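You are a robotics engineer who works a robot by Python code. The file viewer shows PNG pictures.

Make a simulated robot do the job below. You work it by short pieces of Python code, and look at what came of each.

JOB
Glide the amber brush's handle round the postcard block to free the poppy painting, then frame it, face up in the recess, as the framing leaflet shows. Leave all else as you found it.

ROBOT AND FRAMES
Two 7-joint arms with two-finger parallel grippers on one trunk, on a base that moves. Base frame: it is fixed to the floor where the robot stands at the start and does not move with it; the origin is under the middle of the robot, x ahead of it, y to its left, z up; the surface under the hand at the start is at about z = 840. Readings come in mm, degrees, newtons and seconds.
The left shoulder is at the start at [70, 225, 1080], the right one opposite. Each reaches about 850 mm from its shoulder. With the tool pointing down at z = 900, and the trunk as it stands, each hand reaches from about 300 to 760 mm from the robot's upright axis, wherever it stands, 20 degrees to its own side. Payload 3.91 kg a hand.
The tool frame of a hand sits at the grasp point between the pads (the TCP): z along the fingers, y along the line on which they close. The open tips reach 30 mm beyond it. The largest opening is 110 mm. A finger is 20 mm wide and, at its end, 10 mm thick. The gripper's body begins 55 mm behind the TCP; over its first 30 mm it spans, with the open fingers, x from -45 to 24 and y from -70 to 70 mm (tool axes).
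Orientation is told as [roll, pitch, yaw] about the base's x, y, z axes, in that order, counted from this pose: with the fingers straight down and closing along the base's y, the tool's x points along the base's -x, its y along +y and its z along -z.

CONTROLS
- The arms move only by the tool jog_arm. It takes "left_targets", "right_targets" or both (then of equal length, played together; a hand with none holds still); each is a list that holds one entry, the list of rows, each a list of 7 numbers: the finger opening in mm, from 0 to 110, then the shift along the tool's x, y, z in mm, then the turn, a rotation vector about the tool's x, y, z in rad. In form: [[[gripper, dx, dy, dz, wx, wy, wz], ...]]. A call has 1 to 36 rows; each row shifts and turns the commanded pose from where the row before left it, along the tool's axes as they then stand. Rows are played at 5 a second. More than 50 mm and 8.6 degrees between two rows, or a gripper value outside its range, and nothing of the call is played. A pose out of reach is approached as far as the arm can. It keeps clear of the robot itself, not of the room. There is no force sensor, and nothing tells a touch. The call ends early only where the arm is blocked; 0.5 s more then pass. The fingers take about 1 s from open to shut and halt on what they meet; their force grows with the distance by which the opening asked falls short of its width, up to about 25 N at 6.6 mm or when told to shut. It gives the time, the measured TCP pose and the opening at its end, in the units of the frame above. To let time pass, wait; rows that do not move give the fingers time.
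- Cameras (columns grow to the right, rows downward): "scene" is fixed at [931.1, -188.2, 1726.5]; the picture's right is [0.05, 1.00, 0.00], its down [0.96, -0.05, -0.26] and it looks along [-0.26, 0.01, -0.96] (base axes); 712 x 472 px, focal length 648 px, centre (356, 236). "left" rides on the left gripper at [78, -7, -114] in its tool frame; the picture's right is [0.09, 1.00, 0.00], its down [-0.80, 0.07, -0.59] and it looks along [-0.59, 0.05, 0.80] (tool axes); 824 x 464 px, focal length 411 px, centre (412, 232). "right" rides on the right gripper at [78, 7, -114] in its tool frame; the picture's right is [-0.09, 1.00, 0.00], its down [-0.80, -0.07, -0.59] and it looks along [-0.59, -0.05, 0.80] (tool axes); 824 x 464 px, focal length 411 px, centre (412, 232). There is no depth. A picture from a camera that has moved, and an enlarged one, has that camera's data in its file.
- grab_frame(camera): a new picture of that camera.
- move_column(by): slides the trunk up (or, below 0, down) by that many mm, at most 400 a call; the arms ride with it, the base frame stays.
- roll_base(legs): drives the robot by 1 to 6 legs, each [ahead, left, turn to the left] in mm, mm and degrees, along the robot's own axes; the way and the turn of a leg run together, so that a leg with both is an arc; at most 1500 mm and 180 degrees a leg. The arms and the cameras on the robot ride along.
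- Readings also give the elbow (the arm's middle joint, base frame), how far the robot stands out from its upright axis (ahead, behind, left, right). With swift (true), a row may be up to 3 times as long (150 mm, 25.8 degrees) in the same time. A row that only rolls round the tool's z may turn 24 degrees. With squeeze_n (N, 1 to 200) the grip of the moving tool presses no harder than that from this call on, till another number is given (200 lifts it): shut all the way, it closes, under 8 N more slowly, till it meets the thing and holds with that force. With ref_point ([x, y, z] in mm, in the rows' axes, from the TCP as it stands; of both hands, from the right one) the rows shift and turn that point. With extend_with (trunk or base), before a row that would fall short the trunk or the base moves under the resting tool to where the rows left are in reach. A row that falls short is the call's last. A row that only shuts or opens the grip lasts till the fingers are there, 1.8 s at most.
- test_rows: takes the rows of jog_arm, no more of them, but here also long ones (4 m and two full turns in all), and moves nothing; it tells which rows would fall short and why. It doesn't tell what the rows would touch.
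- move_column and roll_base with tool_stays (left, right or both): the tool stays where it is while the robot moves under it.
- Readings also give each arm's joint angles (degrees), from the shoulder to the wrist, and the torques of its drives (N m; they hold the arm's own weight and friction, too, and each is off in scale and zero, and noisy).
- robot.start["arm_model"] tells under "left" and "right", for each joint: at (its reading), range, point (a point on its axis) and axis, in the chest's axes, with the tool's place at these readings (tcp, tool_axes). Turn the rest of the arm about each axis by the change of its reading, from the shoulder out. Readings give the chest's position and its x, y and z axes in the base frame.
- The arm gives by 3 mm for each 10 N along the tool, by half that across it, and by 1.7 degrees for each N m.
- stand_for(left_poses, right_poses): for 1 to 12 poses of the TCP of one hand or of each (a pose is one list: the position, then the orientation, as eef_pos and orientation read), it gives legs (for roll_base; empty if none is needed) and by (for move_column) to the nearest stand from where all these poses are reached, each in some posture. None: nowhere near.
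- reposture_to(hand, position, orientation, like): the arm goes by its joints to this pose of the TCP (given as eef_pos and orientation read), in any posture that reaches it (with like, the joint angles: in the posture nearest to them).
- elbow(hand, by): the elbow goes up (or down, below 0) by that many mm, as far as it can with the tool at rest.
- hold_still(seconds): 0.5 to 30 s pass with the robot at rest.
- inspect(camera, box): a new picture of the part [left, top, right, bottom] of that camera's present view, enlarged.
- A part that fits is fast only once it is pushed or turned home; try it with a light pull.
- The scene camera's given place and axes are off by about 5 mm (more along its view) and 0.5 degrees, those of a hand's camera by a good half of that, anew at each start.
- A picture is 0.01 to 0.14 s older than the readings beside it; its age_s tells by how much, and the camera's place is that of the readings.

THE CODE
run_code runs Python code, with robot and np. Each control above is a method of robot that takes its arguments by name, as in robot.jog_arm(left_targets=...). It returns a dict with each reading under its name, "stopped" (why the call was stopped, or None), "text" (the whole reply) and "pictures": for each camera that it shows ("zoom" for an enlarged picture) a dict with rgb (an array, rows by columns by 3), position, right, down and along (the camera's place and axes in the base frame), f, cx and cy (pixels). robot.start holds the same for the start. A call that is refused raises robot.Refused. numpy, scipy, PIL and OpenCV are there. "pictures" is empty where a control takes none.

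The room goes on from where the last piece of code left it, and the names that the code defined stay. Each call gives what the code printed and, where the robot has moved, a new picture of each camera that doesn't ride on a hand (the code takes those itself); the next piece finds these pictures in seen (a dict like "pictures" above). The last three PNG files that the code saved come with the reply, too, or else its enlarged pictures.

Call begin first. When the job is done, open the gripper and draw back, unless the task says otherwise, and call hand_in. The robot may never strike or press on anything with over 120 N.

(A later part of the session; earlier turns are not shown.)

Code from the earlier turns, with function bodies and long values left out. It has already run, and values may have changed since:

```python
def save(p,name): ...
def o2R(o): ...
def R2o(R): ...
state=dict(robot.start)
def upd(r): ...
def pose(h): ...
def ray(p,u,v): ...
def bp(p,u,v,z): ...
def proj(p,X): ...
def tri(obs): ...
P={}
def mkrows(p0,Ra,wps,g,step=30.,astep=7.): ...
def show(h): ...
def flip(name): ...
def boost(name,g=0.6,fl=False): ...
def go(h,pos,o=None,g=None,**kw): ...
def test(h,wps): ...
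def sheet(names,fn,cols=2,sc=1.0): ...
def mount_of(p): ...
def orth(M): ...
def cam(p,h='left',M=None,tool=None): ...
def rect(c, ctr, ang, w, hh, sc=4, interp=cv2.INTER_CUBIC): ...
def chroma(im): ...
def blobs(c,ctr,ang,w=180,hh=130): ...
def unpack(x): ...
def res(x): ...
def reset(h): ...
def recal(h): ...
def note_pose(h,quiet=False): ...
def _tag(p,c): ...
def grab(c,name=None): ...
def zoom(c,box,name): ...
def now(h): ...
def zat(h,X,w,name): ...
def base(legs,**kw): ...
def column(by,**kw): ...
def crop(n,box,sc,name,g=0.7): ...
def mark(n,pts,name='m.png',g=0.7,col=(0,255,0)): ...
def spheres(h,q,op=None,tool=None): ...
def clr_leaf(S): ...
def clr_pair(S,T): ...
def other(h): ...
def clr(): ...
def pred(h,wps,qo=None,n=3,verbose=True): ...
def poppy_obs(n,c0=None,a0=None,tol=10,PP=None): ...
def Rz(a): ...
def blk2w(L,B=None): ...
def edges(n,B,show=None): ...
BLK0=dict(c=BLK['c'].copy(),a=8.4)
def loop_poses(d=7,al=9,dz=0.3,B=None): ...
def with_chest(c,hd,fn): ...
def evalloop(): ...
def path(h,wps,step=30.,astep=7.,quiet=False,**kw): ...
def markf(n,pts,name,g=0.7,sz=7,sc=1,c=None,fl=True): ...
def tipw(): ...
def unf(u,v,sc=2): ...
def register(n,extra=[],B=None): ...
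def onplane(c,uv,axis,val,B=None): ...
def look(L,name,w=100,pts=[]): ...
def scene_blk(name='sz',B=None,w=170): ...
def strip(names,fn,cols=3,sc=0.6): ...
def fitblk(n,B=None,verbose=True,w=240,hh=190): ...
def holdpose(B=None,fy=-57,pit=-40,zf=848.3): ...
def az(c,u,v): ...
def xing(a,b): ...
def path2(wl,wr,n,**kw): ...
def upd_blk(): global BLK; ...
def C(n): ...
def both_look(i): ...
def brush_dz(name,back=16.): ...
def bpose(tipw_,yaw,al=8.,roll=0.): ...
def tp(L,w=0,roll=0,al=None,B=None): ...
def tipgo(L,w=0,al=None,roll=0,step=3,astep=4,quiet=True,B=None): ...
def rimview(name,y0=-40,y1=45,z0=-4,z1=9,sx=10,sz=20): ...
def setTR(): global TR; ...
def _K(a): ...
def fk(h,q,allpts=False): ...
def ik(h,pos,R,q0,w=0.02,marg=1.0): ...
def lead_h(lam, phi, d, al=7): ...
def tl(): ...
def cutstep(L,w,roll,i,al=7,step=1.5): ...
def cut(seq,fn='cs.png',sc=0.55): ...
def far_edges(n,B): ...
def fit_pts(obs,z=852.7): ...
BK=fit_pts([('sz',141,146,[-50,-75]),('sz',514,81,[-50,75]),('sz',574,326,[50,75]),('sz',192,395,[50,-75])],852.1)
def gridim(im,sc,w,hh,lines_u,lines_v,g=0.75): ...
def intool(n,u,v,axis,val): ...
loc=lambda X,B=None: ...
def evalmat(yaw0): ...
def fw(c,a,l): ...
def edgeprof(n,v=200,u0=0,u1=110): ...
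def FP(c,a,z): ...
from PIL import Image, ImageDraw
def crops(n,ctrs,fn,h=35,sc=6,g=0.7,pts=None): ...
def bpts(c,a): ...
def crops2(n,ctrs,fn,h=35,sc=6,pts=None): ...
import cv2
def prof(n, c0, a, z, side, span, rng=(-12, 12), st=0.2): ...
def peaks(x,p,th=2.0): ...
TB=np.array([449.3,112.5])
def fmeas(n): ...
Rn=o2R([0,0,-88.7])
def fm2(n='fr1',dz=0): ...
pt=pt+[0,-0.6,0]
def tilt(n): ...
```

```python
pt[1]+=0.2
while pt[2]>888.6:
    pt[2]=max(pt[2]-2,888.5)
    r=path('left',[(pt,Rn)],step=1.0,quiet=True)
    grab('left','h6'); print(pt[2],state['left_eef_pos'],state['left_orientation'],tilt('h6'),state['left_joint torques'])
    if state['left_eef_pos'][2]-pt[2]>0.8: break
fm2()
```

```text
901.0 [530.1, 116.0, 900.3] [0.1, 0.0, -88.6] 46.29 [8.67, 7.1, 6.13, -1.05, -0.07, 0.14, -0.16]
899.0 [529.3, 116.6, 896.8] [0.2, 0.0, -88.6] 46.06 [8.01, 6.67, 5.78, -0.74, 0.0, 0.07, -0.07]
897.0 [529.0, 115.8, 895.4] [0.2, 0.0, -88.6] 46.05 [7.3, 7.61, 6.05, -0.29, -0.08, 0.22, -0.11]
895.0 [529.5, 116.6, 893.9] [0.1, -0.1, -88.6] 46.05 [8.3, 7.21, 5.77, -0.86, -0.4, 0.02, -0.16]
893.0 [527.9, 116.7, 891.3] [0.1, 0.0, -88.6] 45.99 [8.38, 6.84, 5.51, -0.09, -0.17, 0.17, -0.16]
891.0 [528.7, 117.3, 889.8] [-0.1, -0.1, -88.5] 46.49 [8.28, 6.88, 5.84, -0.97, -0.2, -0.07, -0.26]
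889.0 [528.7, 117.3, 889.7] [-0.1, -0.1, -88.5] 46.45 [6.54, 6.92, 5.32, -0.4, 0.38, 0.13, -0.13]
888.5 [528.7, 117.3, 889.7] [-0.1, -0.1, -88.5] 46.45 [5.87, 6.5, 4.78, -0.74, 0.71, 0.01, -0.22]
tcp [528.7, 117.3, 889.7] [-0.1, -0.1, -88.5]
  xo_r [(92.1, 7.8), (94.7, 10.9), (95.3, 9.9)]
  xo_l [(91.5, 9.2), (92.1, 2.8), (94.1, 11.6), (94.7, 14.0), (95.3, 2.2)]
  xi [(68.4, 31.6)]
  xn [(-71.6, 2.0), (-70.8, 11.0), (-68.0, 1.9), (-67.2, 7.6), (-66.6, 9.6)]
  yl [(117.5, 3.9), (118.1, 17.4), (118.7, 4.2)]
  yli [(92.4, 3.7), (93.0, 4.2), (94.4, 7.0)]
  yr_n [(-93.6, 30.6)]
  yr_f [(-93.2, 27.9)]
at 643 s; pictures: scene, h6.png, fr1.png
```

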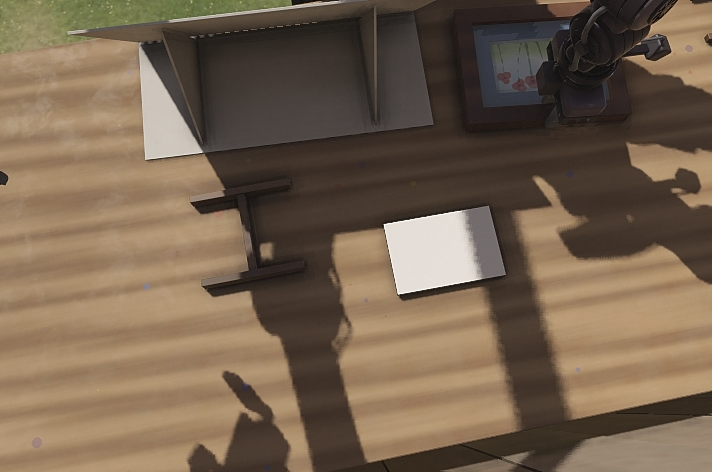

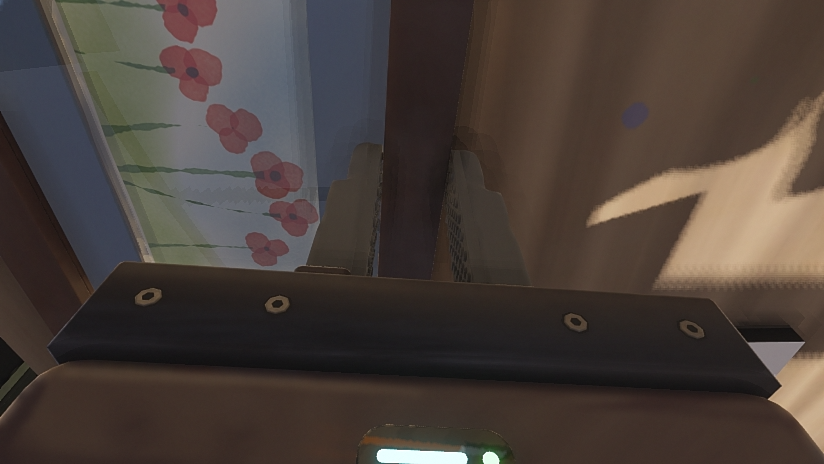

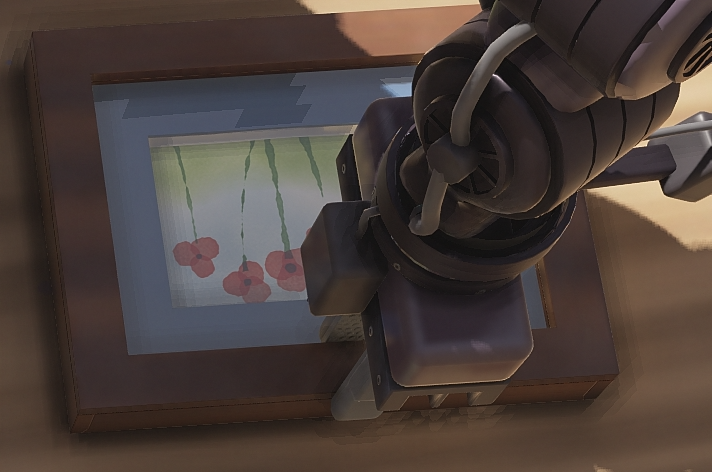

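```python
pt[2]=890.0
r=path('left',[(pt,Rn)],step=1.0)
r=path('left',[(pt,Rn,34)])
upd(robot.hold_still(seconds=0.6))
r=path('left',[(pt+[0,0,15],Rn,34,4),(pt+[0,0,50],Rn,34,15),([600,200,1020],Rn,80,30)])
zoom('scene',[445,0,660,143],'fr2')
grab('left','h7')
```

```text
left [528.7, 117.3, 889.7] [-0.1, -0.1, -88.5] err [ 0.4  0.5 -0.3] [-0.1  0.1  0.2] open 23.7 J [-22, 112, 10, 137, -66, 5, 56]
left [528.5, 116.1, 889.1] [-0.2, 0.0, -88.7] err [ 0.2 -0.7 -0.9] [-0.   0.2 -0. ] open 34.1 J [-22, 112, 10, 137, -66, 4, 56]
left [600.5, 198.1, 1018.5] [-0.3, 0.0, -88.7] err [ 0.5 -1.9 -1.5] [-0.   0.3  0. ] open 80.1 J [-4, 126, 4, 118, -70, 31, 38]
at 649 s; pictures: scene, fr2.png, h7.png
```

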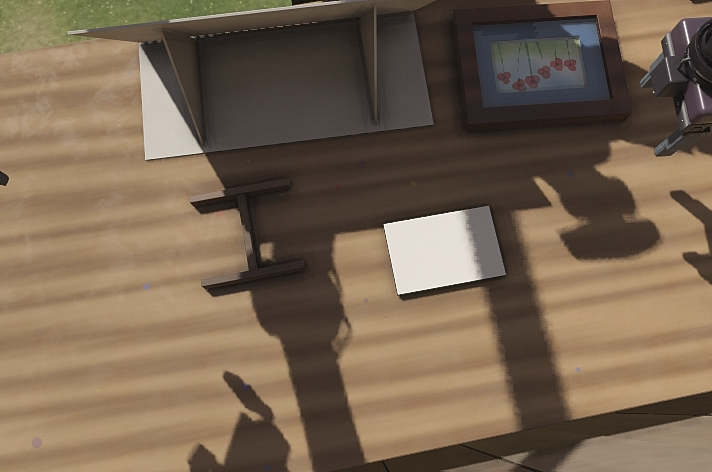

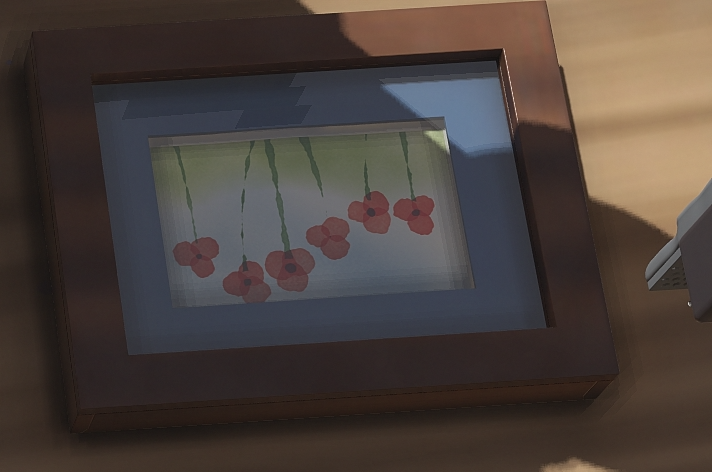

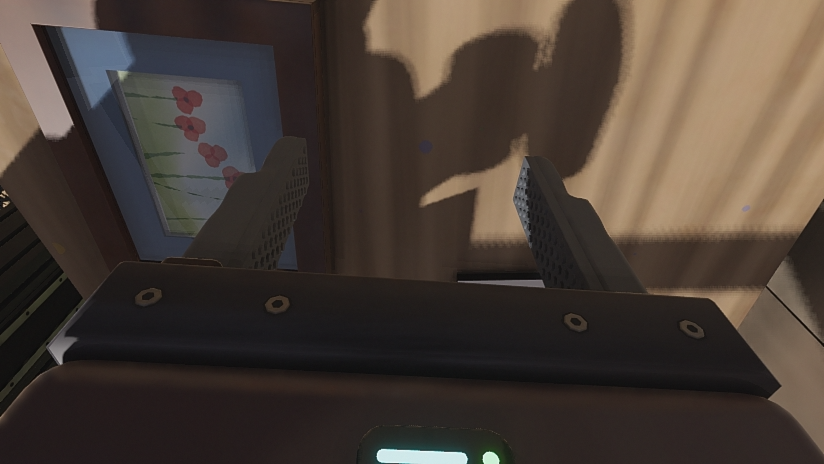

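```python
print([k for k in P][:60])
import os
print(sorted([f for f in os.listdir('.') if f.endswith('.png')],key=os.path.getmtime)[:40], os.getcwd())
```

```text
['s0', 'z1', 'z2', 'z3', 'l1', 'r1', 'r2', 'r3', 'l2', 'l3', 'l4', 'l5', 'l6', 'l7', 'l8', 'r4', 'l9', 'r5', 'c0', 'c1', 'c2', 'c3', 'c4', 'c5', 'c6', 'c7', 'c8', 'c9', 'c10', 'c11', 'c12', 'b1', 'b2', 'bz1', 'b3', 'b4', 'bz2', 'b5', 'b6', 'bz3', 'bz4', 'd0', 'd1', 'd2', 'd3', 'd4', 'd5', 'd6', 'd7', 'e0', 'e1', 'e2', 'e3', 'f0', 'g0', 'g1', 'g2', 'g3', 'h0', 'sz']
['left.png', 'right.png', 'r1.png', 'r2.png', 'r2f.png', 'r3.png', 'r3f.png', 'l2.png', 'l3.png', 'l4.png', 'l5.png', 'l6.png', 'l7.png', 'l8.png', 'r4.png', 'l9.png', 'r5.png', 'c0.png', 'c4.png', 'c5.png', 'c6.png', 'c7.png', 'c8.png', 'c9.png', 'c10.png', 'c11.png', 'c12.png', 'ref.png', 'refc.png', 'b1.png', 'b2.png', 'b3.png', 'bz1.png', 'b4.png', 'bz2.png', 'b5.png', 'b6.png', 'bz3.png', 'bz4.png', 'd0.png'] /workdir/runs/start0
at 649 s; pictures: none, as the robot has not moved
```

```python
for n in ('r2','r3'):
    Image.fromarray(P[n]['rgb']).rotate(180).save('lf_'+n+'.png')
```

```text
at 649 s; pictures: lf_r2.png, lf_r3.png
```

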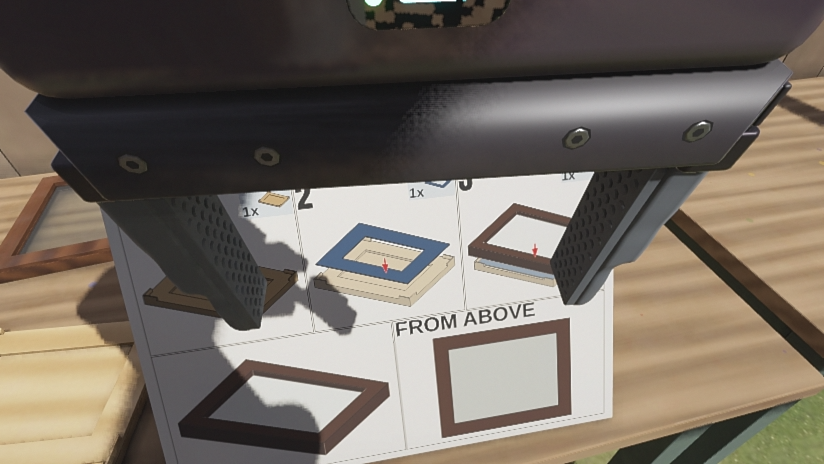

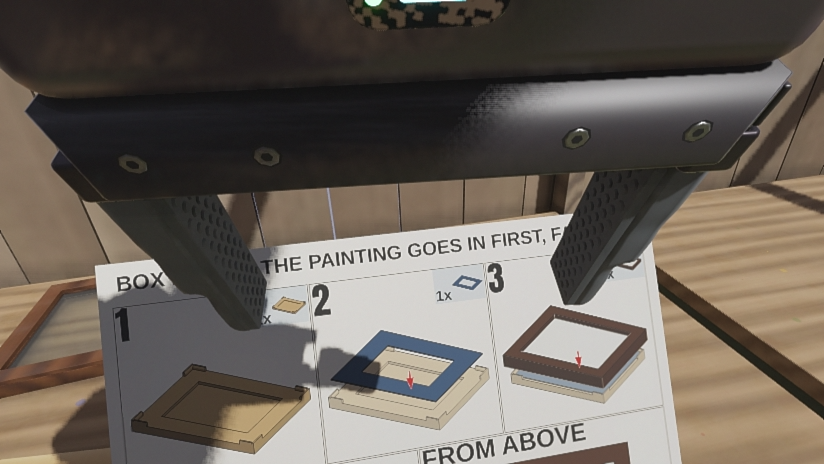

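```python
def tiltR(yaw,t):
    # pitch about the tool's y so that the camera (at +x) goes low
    R0=o2R([0,0,yaw]); t=np.radians(t)
    return R0@np.array([[np.cos(t),0,-np.sin(t)],[0,1,0],[np.sin(t),0,np.cos(t)]])
Rt=tiltR(-110,35); pos=np.array([520,300,915.])
print(Rt.round(2), R2o(Rt), pos+Rt@[78,-7,-114], Rt@[-0.59,0.05,0.8])
W=[([540,300,980],Rt,110),(pos,Rt,110)]
pred('left',[w[:2] for w in W]); test('left',[w[:2] for w in W])
```

```text
[[ 0.28  0.94 -0.2 ]
 [ 0.77 -0.34 -0.54]
 [-0.57  0.   -0.82]] [   0.  -35. -110.] [557.63905385 423.87908134 963.64437101] [-0.27525336 -0.90244261 -0.31691154]
[540. 300. 980.] [   0.  -35. -110.] err 0.0 [-15, 128, -23, 90, -61, 70, -19] leaf (163, 0) pair (330, (0, 0))
[520. 300. 915.] [   0.  -35. -110.] err 0.0 [-16, 120, -25, 92, -58, 62, -18] leaf (163, 0) pair (330, (0, 0))
every row is in reach
at 649 s; pictures: scene
```

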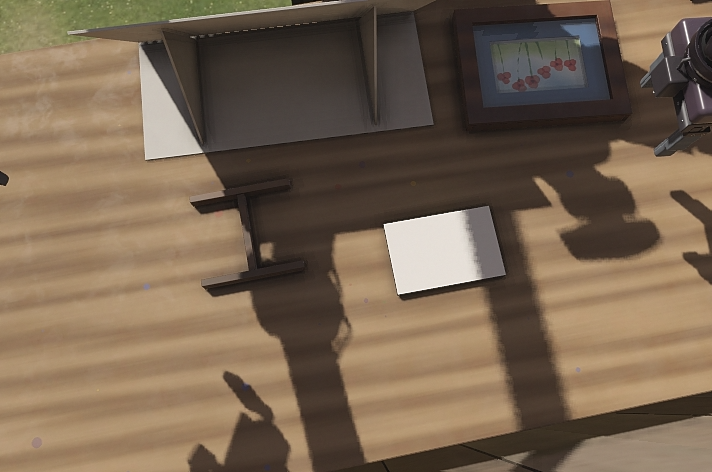

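```python
Rt=tiltR(-105,40); pos=np.array([500,300,897.])
print(pos+Rt@[78,-7,-114], pos+Rt@[10,0,30])
r=path('left',[([520,300,985],Rt,110),(pos,Rt,110,15)])
grab('left','k0')
zat('left',[532,231,850],45,'k1')
zat('left',[360,228,850],45,'k2')
```

```text
[527.66902372 430.30812547 934.19163296] [496.99169865 288.77286653 867.59079061]
left [499.7, 298.6, 895.2] [0.3, -40.1, -105.2] err [-0.3 -1.4 -1.8] [-0.2 -0.2 -0. ] open 110.3 J [-11, 114, -31, 90, -60, 63, -19]
at 652 s; pictures: scene, k0.png, k1.png, k2.png
```

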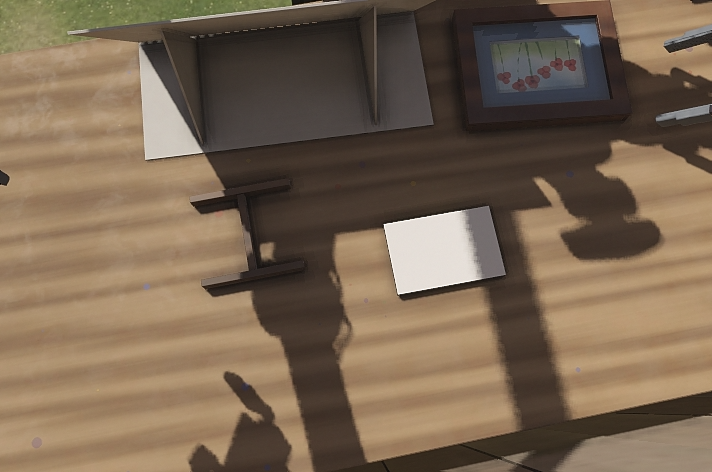

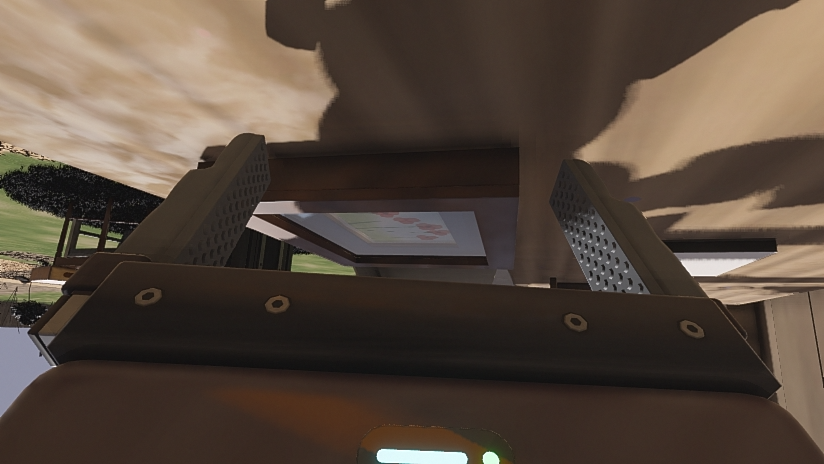

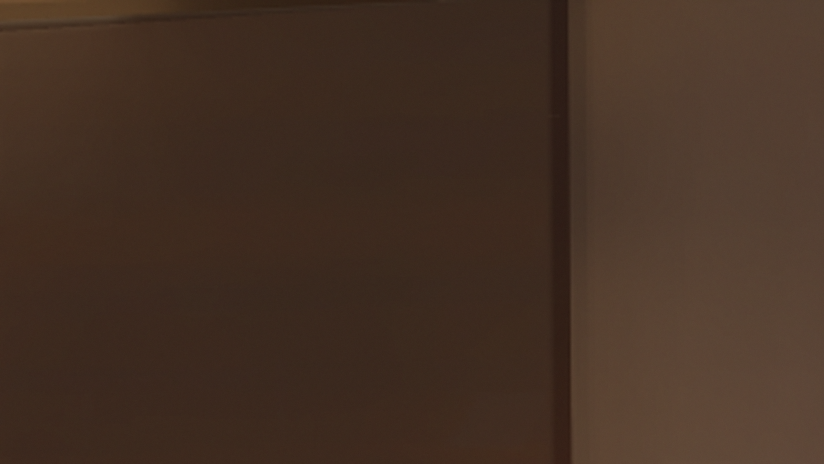

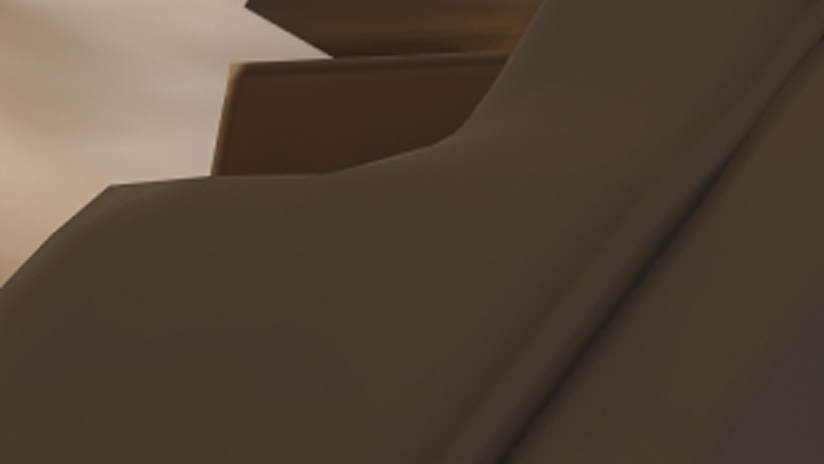

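```python
zoom('left',[185,120,325,199],'k1'); zoom('left',[410,125,550,204],'k2')
for n in ('k1','k2'):
    im=P[n]['rgb'].astype(float); im=(np.clip(im/110,0,1)**0.75*255).astype(np.uint8)
    Image.fromarray(im).rotate(180).save(n+'b.png')
ck=C('k0')
for u,v in [(519,197),(519,148),(203,149.5)]:
    print([ (z,bp(ck,u,v,z).round(1)[:2].tolist()) for z in ((865,868) if v>190 else (840,843))])
c2=C('fr2')
for z in (865,868): print(z,[bp(c2,u,v,z).round(1)[:2].tolist() for u,v in [(33,31),(546,1),(77,410),(619,374)]])
```

```text
[(865, [537.2, 220.9]), (868, [536.8, 229.9])]
[(840, [537.1, 225.3]), (843, [536.8, 231.7])]
[(840, [360.9, 237.7]), (843, [366.2, 243.8])]
865 [[354.8, -5.7], [350.6, 230.1], [542.9, -3.4], [537.5, 233.6]]
868 [[356.8, -6.4], [352.7, 228.7], [544.3, -4.1], [538.9, 232.1]]
at 652 s; pictures: k2.png, k1b.png, k2b.png
```

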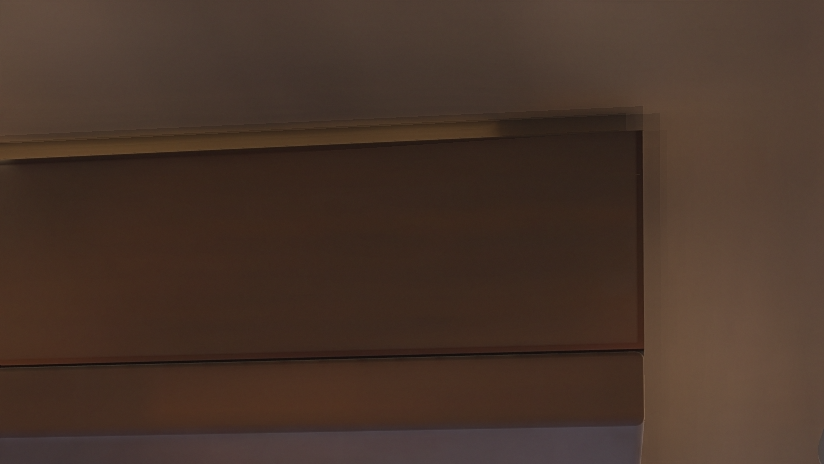

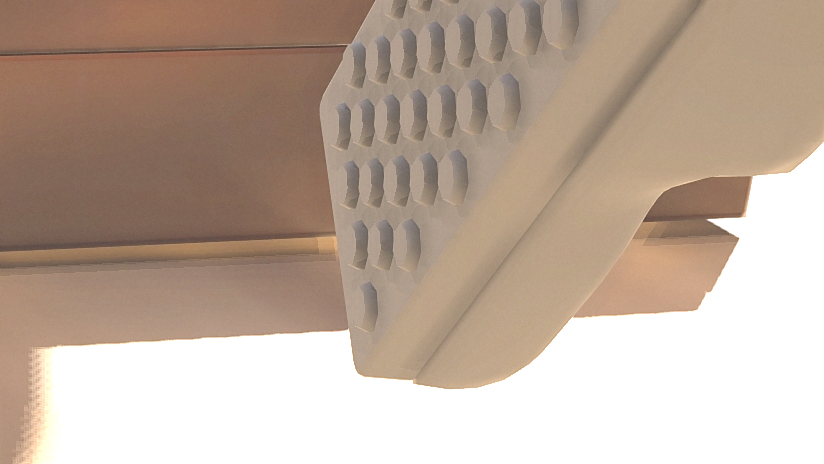

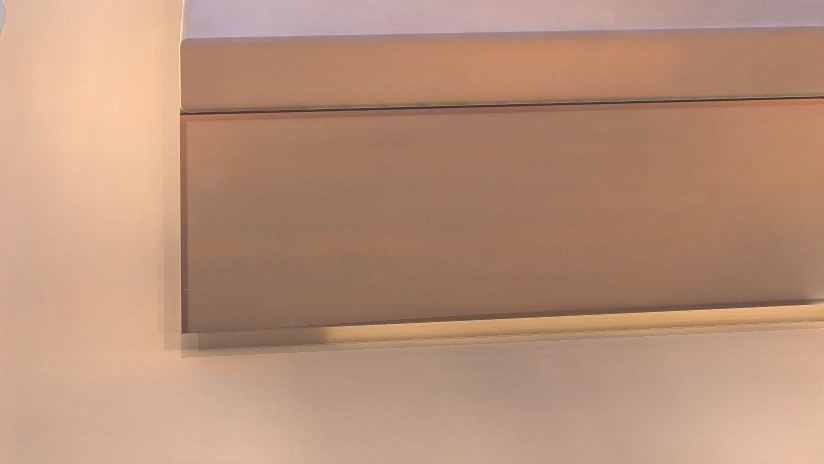

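```python
Rp2=o2R([0,0,-178.8]); pp=np.array([526.8,115.5])
W=[([520,300,985],tiltR(-105,20)),([540,200,985],o2R([0,0,-140])),([*pp,950],Rp2),([*pp,903],Rp2)]
pred('left',W)
r=path('left',[W[0]+(90,),W[1],W[2],W[3]+(90,12)])
zoom('scene',[445,0,660,143],'p0'); grab('left','p1')
```

```text
[520. 300. 985.] [   0.  -20. -105.] err 0.0 [9, 127, -33, 105, -62, 50, -7] leaf (164, 0) pair (330, (0, 0))
[540. 200. 985.] [   0.    0. -140.] err 0.0 [8, 132, -16, 131, -57, 27, -10] leaf (164, 0) pair (330, (0, 0))
[527. 116. 950.] [   0.    0. -179.] err 0.0 [-5, 133, -1, 141, -50, 20, -28] leaf (104, 22) pair (330, (0, 0))
[527. 116. 903.] [   0.    0. -179.] err 0.0 [-17, 131, -1, 139, -47, 11, -29] leaf (105, 18) pair (330, (0, 0))
left [527.3, 115.1, 901.2] [0.0, 0.0, -178.9] err [ 0.5 -0.4 -1.8] [ 0.   0.  -0.1] open 90.0 J [-16, 130, -1, 140, -48, 10, -29]
at 657 s; pictures: scene, p0.png, p1.png
```

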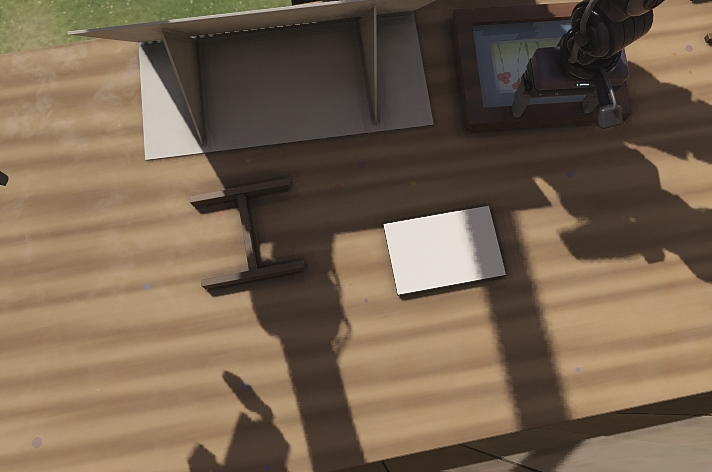

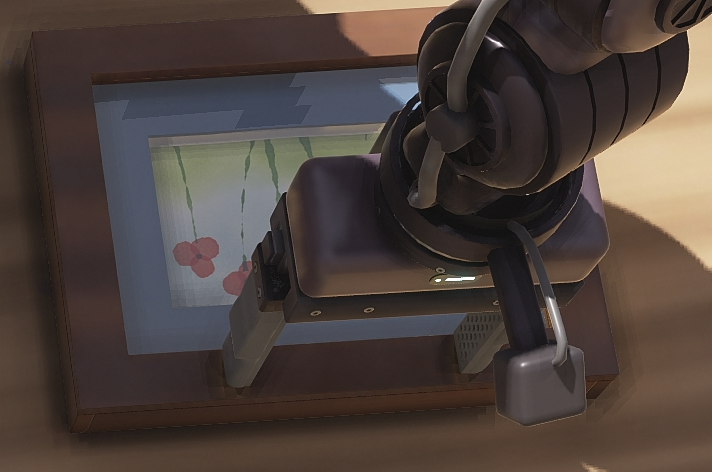

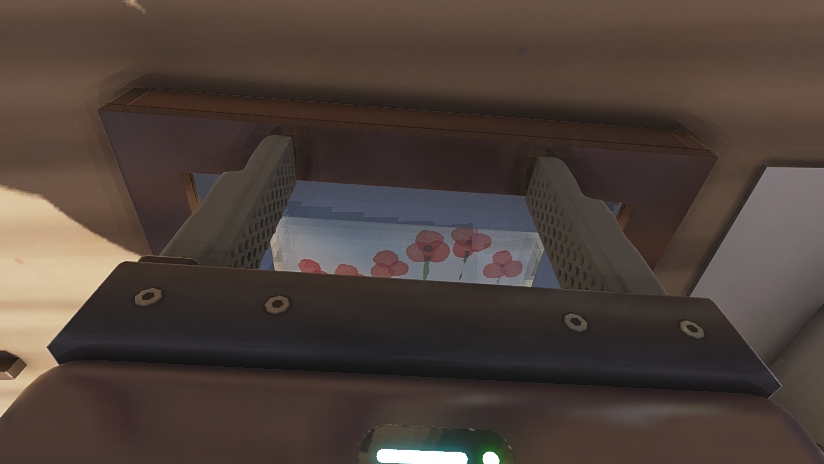

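```python
z=903
while z>888.5:
    z-=1.5
    r=path('left',[([*pp,z],Rp2)],step=1.5,quiet=True)
    print(z,state['left_eef_pos'],state['left_orientation'],state['left_joint torques'],r['ok'])
    if not r['ok']: break
zoom('scene',[445,0,660,143],'p2'); grab('left','p3')
```

```text
901.5 [526.7, 113.9, 900.5] [0.0, 0.0, -178.9] [7.79, 6.42, 5.21, -1.89, 0.14, -0.09, -0.09] True
900.0 [527.4, 115.0, 899.2] [0.0, 0.0, -178.9] [7.89, 5.87, 4.7, -1.84, 0.15, -0.1, -0.15] True
898.5 [525.6, 114.4, 897.5] [0.0, 0.0, -178.9] [7.36, 6.7, 4.9, -1.98, 0.0, 0.06, -0.1] True
897.0 [525.6, 114.4, 897.1] [0.0, 0.0, -178.9] [6.59, 6.14, 4.56, -1.72, 0.27, 0.05, -0.14] True
895.5 [525.7, 114.4, 897.1] [0.0, 0.0, -178.9] [5.92, 5.01, 3.89, -1.64, 0.57, -0.24, -0.18] True
894.0 [525.7, 114.4, 897.0] [0.0, 0.0, -178.9] [4.9, 4.46, 3.25, -1.3, 0.84, -0.31, -0.16] True
892.5 [525.7, 114.4, 897.0] [0.0, 0.0, -178.9] [4.38, 4.23, 3.05, -1.29, 1.05, -0.42, -0.19] True
891.0 [525.7, 114.4, 897.0] [0.0, 0.0, -178.9] [3.13, 3.6, 2.33, -0.93, 1.3, -0.44, -0.17] True
889.5 [525.7, 114.3, 897.0] [0.0, 0.0, -178.9] [2.83, 3.22, 2.14, -0.91, 1.53, -0.59, -0.2] True
888.0 [527.6, 114.6, 897.8] [0.0, 0.0, -178.9] [1.69, 2.72, 1.76, -0.66, 1.77, -0.59, -0.15] True
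at 662 s; pictures: scene, p2.png, p3.png
```

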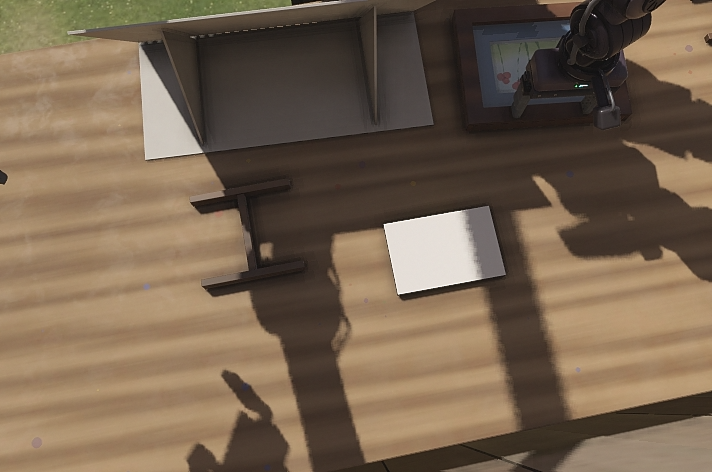

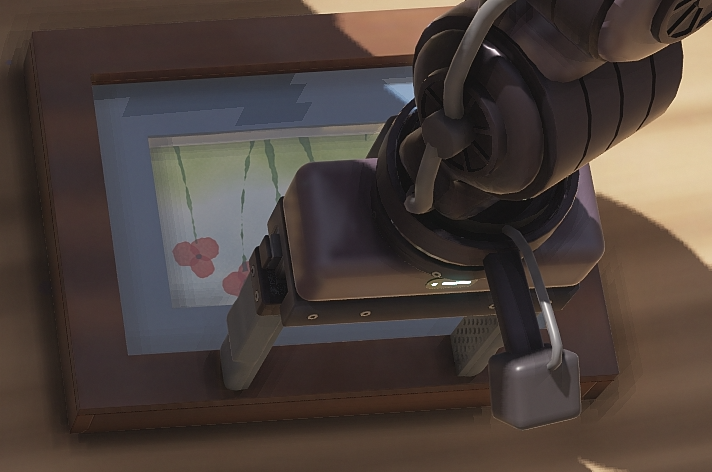

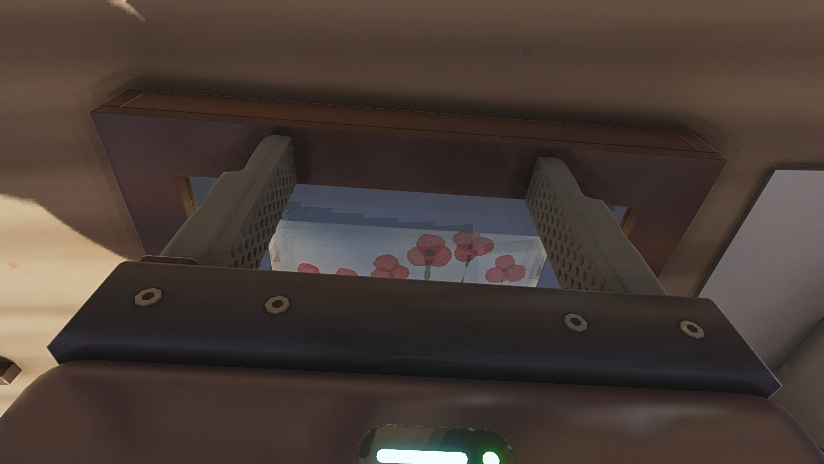

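```python
r=path('left',[([*pp,903],Rp2,None,3),([*pp,940],Rp2,None,15)])
gq=np.array([528.3,116.6])
r=path('left',[([*gq,940],Rn,36),([*gq,903],Rn,36,12)])
r=path('left',[([*gq,892],Rn,36,3)])
grab('left','q0'); zoom('scene',[445,0,660,143],'q0s')
```

```text
left [527.1, 114.9, 939.3] [0.0, 0.1, -178.9] err [ 0.3 -0.6 -0.7] [ 0.  -0.1 -0.1] open 90.0 J [-6, 131, -2, 141, -51, 18, -29]
left [527.9, 114.9, 903.0] [-0.1, -0.1, -88.9] err [-0.4 -1.7  0. ] [-0.1  0.1 -0.2] open 36.1 J [-16, 122, 2, 139, -56, 9, 58]
left [528.1, 116.8, 891.3] [-0.1, -0.1, -88.9] err [-0.2  0.2 -0.7] [-0.1  0.1 -0.2] open 36.1 J [-19, 123, 2, 138, -54, 7, 58]
at 669 s; pictures: scene, q0.png, q0s.png
```

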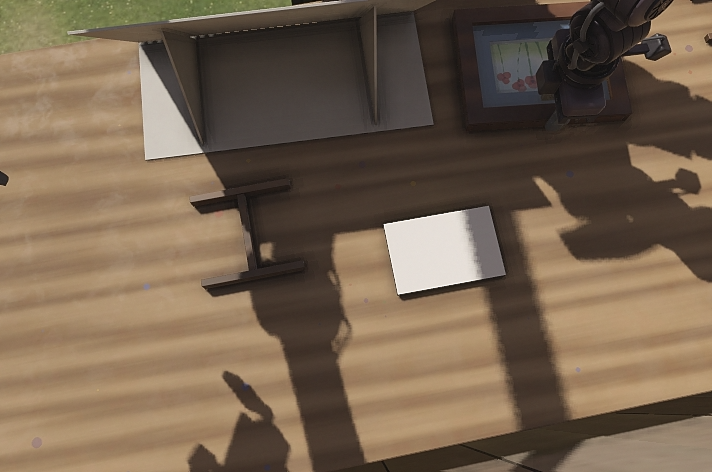

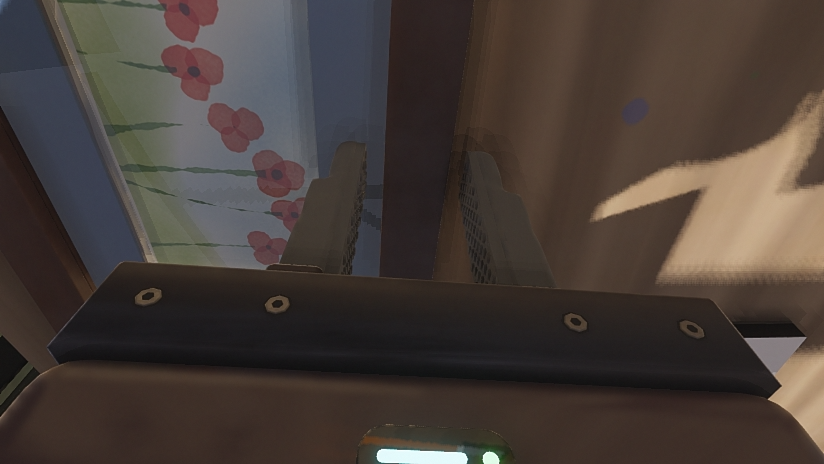

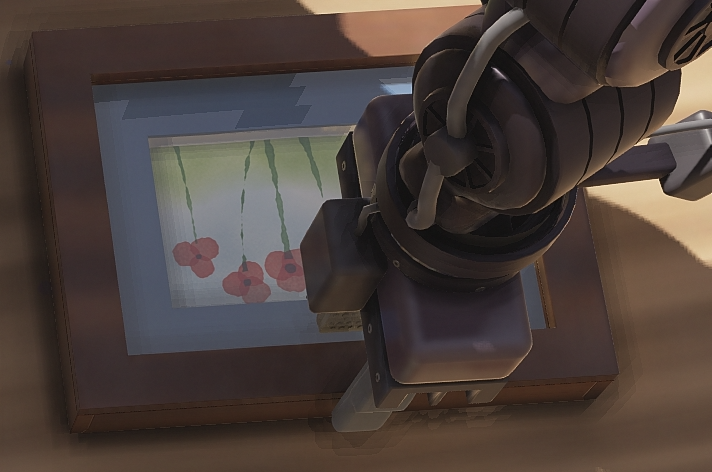

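```python
r=path('left',[([*gq,890.5],Rn,36,1.5),([*gq,890.5],Rn,0)])
upd(robot.hold_still(seconds=1.0))
print(state['left_eef_pos'],state['left_opening'],state['left_joint torques'])
grab('left','q1'); zoom('scene',[445,0,660,143],'q1s')
r=path('left',[([*gq,895],Rn,0,1.0)])
upd(robot.hold_still(seconds=0.5))
print(state['left_eef_pos'],state['left_opening'],state['left_joint torques'])
grab('left','q2'); zoom('scene',[445,0,660,143],'q2s')
def shift(a,b,box):
    A=P[a]['rgb'].astype(np.float32)[box[1]:box[3],box[0]:box[2]]; B=P[b]['rgb'].astype(np.float32)
    m=12; Bc=B[box[1]-m:box[3]+m,box[0]-m:box[2]+m]
    R=cv2.matchTemplate(Bc,A,cv2.TM_CCOEFF_NORMED); j,i=np.unravel_index(R.argmax(),R.shape)
    f=lambda a,b,c:(a-c)/(2*(a-2*b+c))
    try: return round(float(i-m+f(*R[j,i-1:i+2])),2), round(float(j-m+f(*R[j-1:j+2,i])),2), round(float(R.max()),3)
    except Exception: return i-m,j-m
print('scene poppy',shift('q1s','q2s',(165,225,275,310)),'frame corner',shift('q1s','q2s',(75,60,115,100)),shift('q1s','q2s',(110,335,150,370)))
print('hand poppy',shift('q1','q2',(155,40,230,105)))
```

```text
left [529.0, 115.7, 888.9] [-0.2, -0.1, -88.9] err [ 0.7 -0.9 -1.6] [-0.1  0.2 -0.2] open 23.9 J [-19, 123, 2, 138, -54, 7, 58]
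[529.0, 115.7, 888.9] 23.9 [7.71, 6.94, 5.09, -0.98, -0.06, 0.15, -0.13]
left [529.6, 115.8, 893.0] [0.4, -0.4, -88.9] err [ 1.3 -0.8 -2. ] [-0.4 -0.4 -0.2] open 23.9 J [-18, 122, 2, 139, -55, 7, 58]
[529.7, 115.8, 893.0] 23.9 [8.44, 7.04, 5.79, -1.31, -0.12, 0.28, -0.11]
scene poppy (1.13, -0.92, 0.991) frame corner (1.0, 0.01, 0.971) (0.93, -2.74, 0.987)
hand poppy (1.29, -1.72, 0.986)
at 673 s; pictures: scene, q1s.png, q2.png, q2s.png
```

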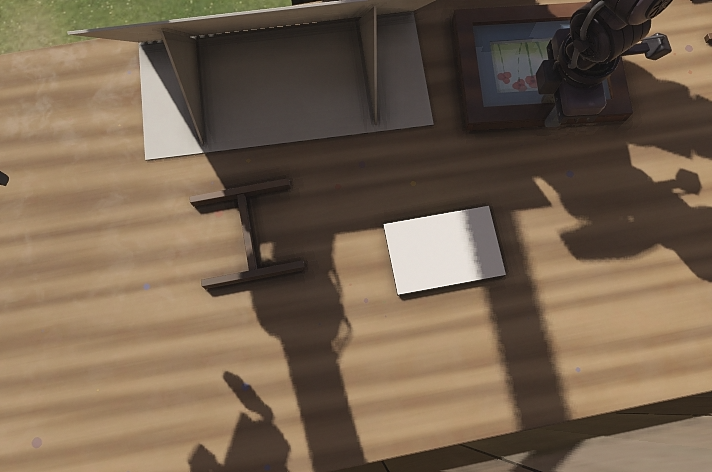

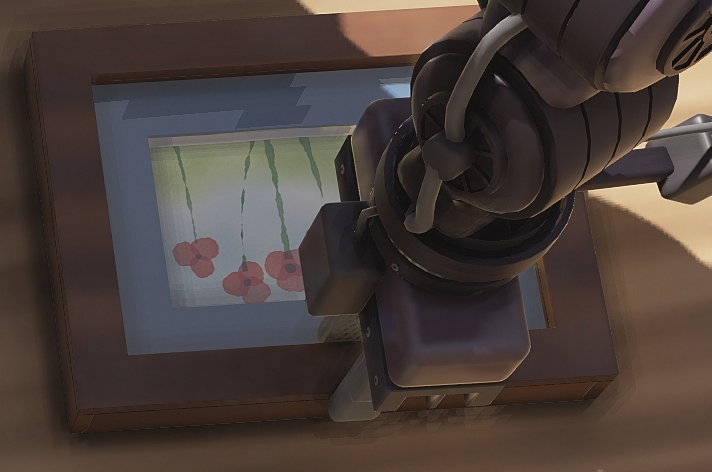

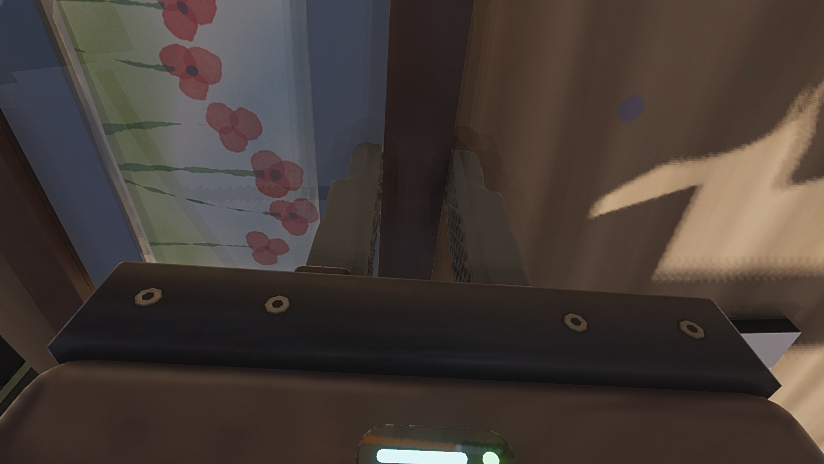

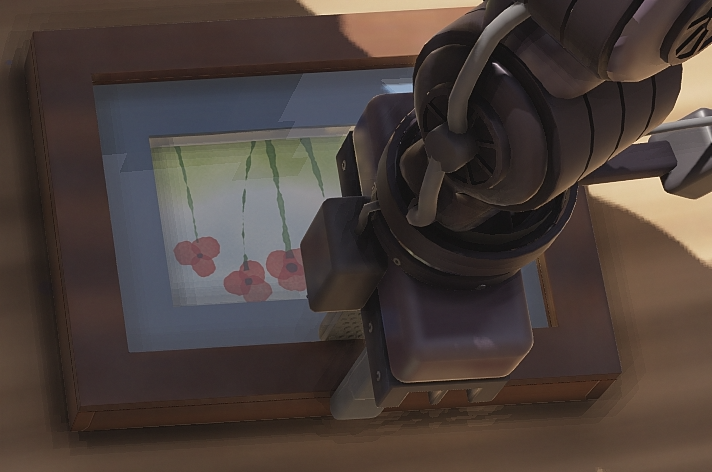

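```python
r=path('left',[([*gq,890.0],Rn,0,1.0)])
upd(robot.hold_still(seconds=0.5))
r=path('left',[([*gq,890.0],Rn,36)])
upd(robot.hold_still(seconds=0.6))
r=path('left',[([*gq,905],Rn,36,4),([*gq,945],Rn,36,15),([640,200,1020],Rn,80,30)])
zoom('scene',[445,0,660,143],'fr3')
print('poppy',shift('fr2','fr3',(165,225,275,310)),shift('fr2','fr3',(345,185,440,240)),'frame corners',shift('fr2','fr3',(75,60,115,100)),shift('fr2','fr3',(110,335,150,370)),shift('fr2','fr3',(530,305,570,345)),shift('fr2','fr3',(480,35,520,70)))
```

```text
left [529.7, 115.5, 889.7] [-0.5, -0.2, -88.8] err [ 1.4 -1.1 -0.3] [-0.2  0.5 -0.1] open 23.9 J [-19, 123, 3, 138, -54, 7, 58]
left [529.0, 116.5, 888.5] [-0.1, -0.3, -88.8] err [ 0.7 -0.1 -1.5] [-0.3  0.1 -0.1] open 35.8 J [-19, 122, 2, 138, -54, 7, 58]
left [640.2, 200.8, 1020.1] [0.0, -0.4, -88.8] err [0.2 0.8 0.1] [-0.4 -0.  -0.1] open 80.0 J [-13, 133, 6, 111, -62, 35, 39]
poppy (0.9, -0.17, 0.991) (0.99, 0.07, 0.997) frame corners (1.06, -0.38, 0.928) (0.72, -0.49, 0.968) (0.91, 0.79, 0.971) (1.14, -0.24, 0.965)
at 679 s; pictures: scene, fr3.png
```

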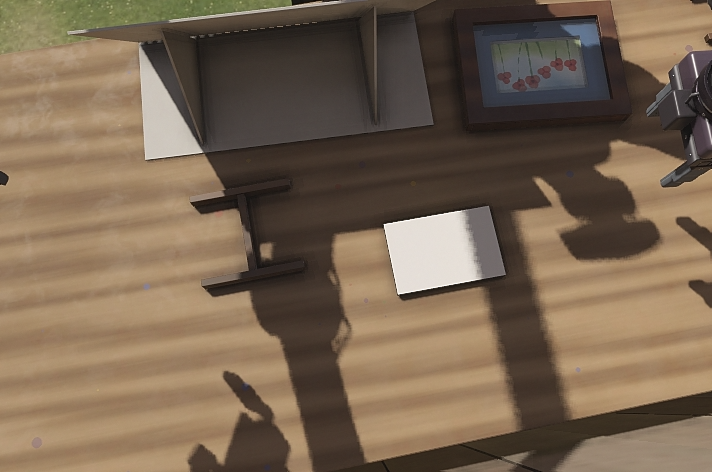

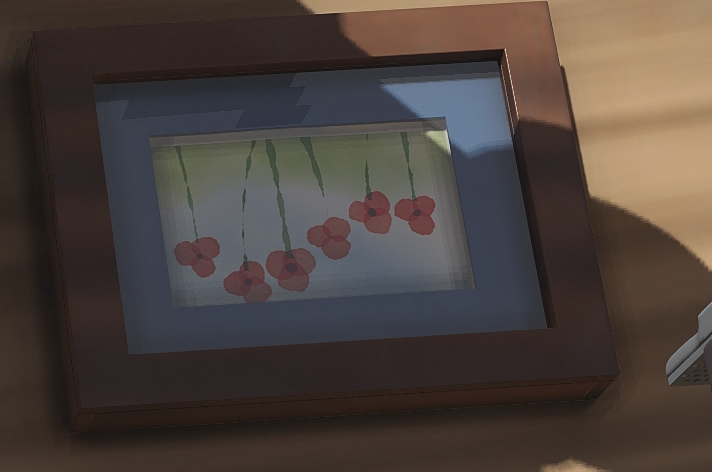

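```python
zoom('scene',[370,195,520,305],'bl0')
print(BLK0,BK)
cb2=C('bl0')
pp_=[proj(cb2,np.array([*fw([721.6,-51.4],7.5,[50*sx,75*sy]),852.1])) for sx in(-1,1) for sy in(-1,1)]
print(np.round(pp_,1))
crops('bl0',[tuple(int(x) for x in q) for q in pp_],'c1.png',pts=pp_,g=1.0)
Rb=o2R([0,0,7.5-90])
W=[([721.6,-51.4,1000],Rb),([721.6,-51.4,873],Rb),([699.7,-0.2,873],o2R([0,0,8.4-90]))]
pred('left',W)
```

```text
{'c': array([ 6.99711115e+02, -1.82229690e-01,  8.52700000e+02]), 'a': 8.4} {'c': array([721.60567725, -51.38556028, 852.1       ]), 'a': np.float64(7.502792982111965)}
[[ 91.7 125.7]
 [543.2  46.7]
 [152.1 426.2]
 [616.3 342.4]]
[ 722.  -51. 1000.] [  0.   0. -82.] err 10.0 [-65, 146, 73, 96, -83, 20, 69] leaf (145, 2) pair (330, (0, 0))
[722. -51. 873.] [  0.   0. -82.] err 27.5 [-65, 146, 50, 103, -54, 14, 75] leaf (128, 17) pair (330, (0, 0))
[700.  -0. 873.] [  0.   0. -82.] err 0.0 [-65, 146, 48, 102, -60, 15, 72] leaf (129, 17) pair (330, (0, 0))
at 679 s; pictures: bl0.png, c1.png
```

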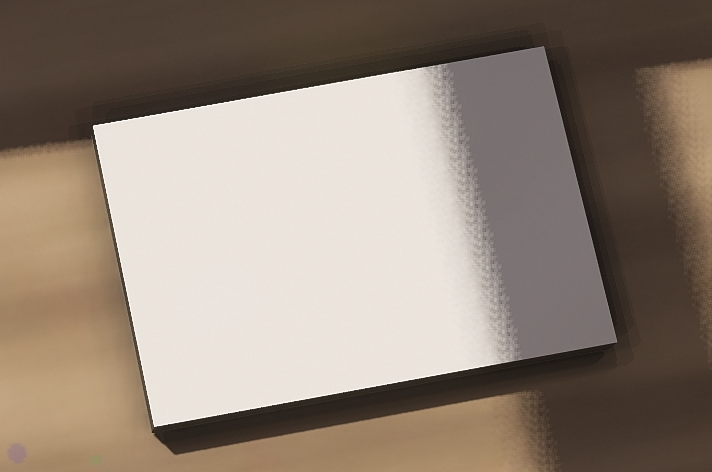

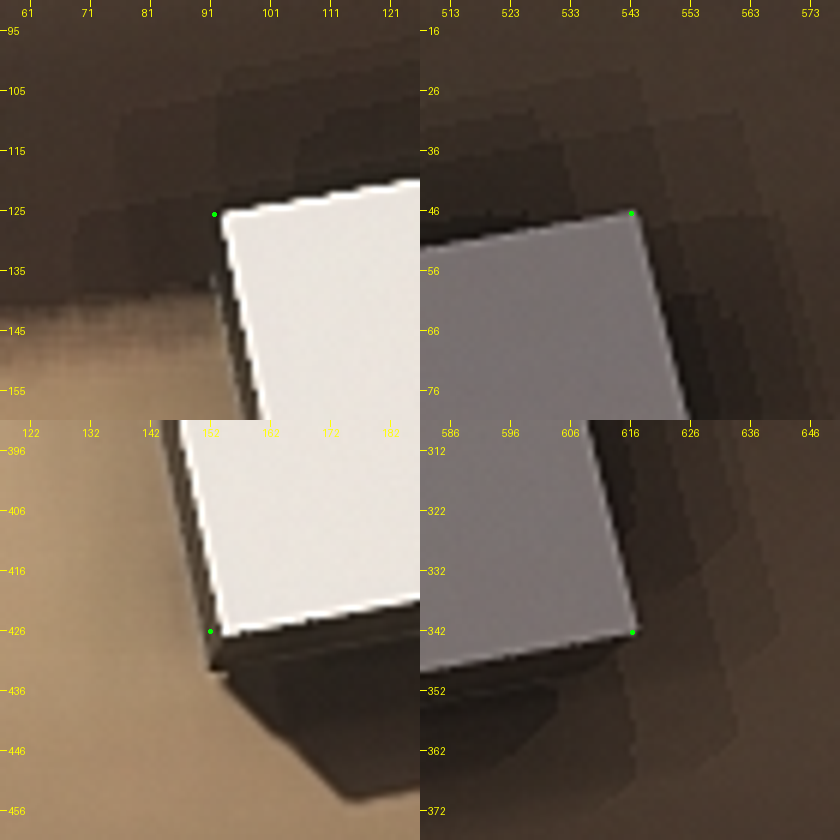

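```python
for off in (30,40,50):
    g0_=fw([721.6,-51.1],7.5,[0,off]); g1_=fw([699.7,-0.2],8.4,[0,off])
    W=[([*g0_,930],Rb),([*g0_,873],Rb),([*g1_,873],o2R([0,0,8.4-90]))]
    pred('left',W)
with_chest(np.array(state['chest position'])+[0,-70,0],-0.4,lambda: pred('left',[([721.6,-51.4,950],Rb),([721.6,-51.4,873],Rb),([699.7,-0.2,873],o2R([0,0,8.4-90]))]))
```

```text
[718. -21. 930.] [  0.   0. -82.] err 1.8 [-65, 146, 60, 98, -71, 18, 69] leaf (145, 2) pair (330, (0, 0))
[718. -21. 873.] [  0.   0. -82.] err 13.5 [-65, 146, 49, 101, -57, 15, 72] leaf (137, 17) pair (330, (0, 0))
[695.  29. 873.] [  0.   0. -82.] err 0.0 [-63, 141, 46, 103, -60, 15, 69] leaf (138, 17) pair (330, (0, 0))
[716. -11. 930.] [  0.   0. -82.] err 0.0 [-63, 146, 56, 98, -69, 20, 69] leaf (147, 2) pair (330, (0, 0))
[716. -11. 873.] [  0.   0. -82.] err 9.1 [-65, 146, 49, 100, -58, 15, 71] leaf (140, 17) pair (330, (0, 0))
[694.  39. 873.] [  0.   0. -82.] err 0.0 [-62, 140, 45, 103, -60, 14, 68] leaf (140, 17) pair (330, (0, 0))
[715.  -2. 930.] [  0.   0. -82.] err 0.0 [-60, 146, 52, 99, -66, 21, 69] leaf (150, 2) pair (330, (0, 0))
[715.  -2. 873.] [  0.   0. -82.] err 4.7 [-65, 146, 48, 99, -59, 16, 70] leaf (143, 17) pair (330, (0, 0))
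[692.  49. 873.] [  0.   0. -82.] err 0.0 [-62, 139, 45, 104, -60, 14, 66] leaf (142, 17) pair (330, (0, 0))
[722. -51. 950.] [  0.   0. -82.] err 0.0 [-54, 146, 47, 99, -64, 26, 67] leaf (121, 2) pair (330, (0, 0))
[722. -51. 873.] [  0.   0. -82.] err 0.2 [-65, 146, 47, 96, -59, 17, 67] leaf (105, 3) pair (330, (0, 0))
[700.  -0. 873.] [  0.   0. -82.] err 0.0 [-61, 137, 43, 101, -60, 15, 63] leaf (112, 3) pair (330, (0, 0))
at 679 s; pictures: none, as the robot has not moved
```

```python
base([[0,-80,0]]); clr()
g0_=fw([721.6,-51.1],7.5,[0,20]); g1_=fw([699.7,-0.2],8.4,[0,20])
W=[([*g0_,980],Rb),([*g0_,895],Rb),([*g0_,873],Rb),([*g1_,873],o2R([0,0,8.4-90]))]
pred('left',W); test('left',W)
r=path('left',[W[0]+(110,),W[1]+(110,20)])
grab('left','m0')
cm=C('m0')
print([np.round(proj(cm,np.array([*fw([721.6,-51.1],7.5,[50*sx,75*sy]),852.1])),0).tolist() for sx in(-1,1) for sy in(-1,0.27,1)])
```

```text
base None [209.2, -267.7, -0.6] [639.4, 118.8, 1019.9] [750.1, -627.1, 1150.0]
clear: leaf L (146, 0) R (179, 1) pair (330, (0, 0))
[719. -31. 980.] [  0.   0. -82.] err 0.0 [-44, 146, 37, 100, -61, 32, 65] leaf (131, 2) pair (330, (0, 0))
[719. -31. 895.] [  0.   0. -82.] err 0.0 [-55, 146, 36, 99, -53, 23, 67] leaf (116, 2) pair (330, (0, 0))
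[719. -31. 873.] [  0.   0. -82.] err 0.0 [-59, 146, 36, 98, -52, 21, 67] leaf (111, 2) pair (330, (0, 0))
[697.  20. 873.] [  0.   0. -82.] err 0.0 [-54, 138, 31, 103, -53, 19, 62] leaf (115, 2) pair (330, (0, 0))
every row is in reach
left [719.5, -29.8, 894.3] [0.1, 0.3, -82.7] err [ 0.5  1.5 -0.7] [ 0.3 -0.1 -0.2] open 109.9 J [-57, 144, 40, 100, -57, 20, 66]
[[307.0, 308.0], [291.0, 145.0], [276.0, -10.0], [489.0, 318.0], [534.0, 164.0], [576.0, 18.0]]
at 683 s; pictures: scene, m0.png
```

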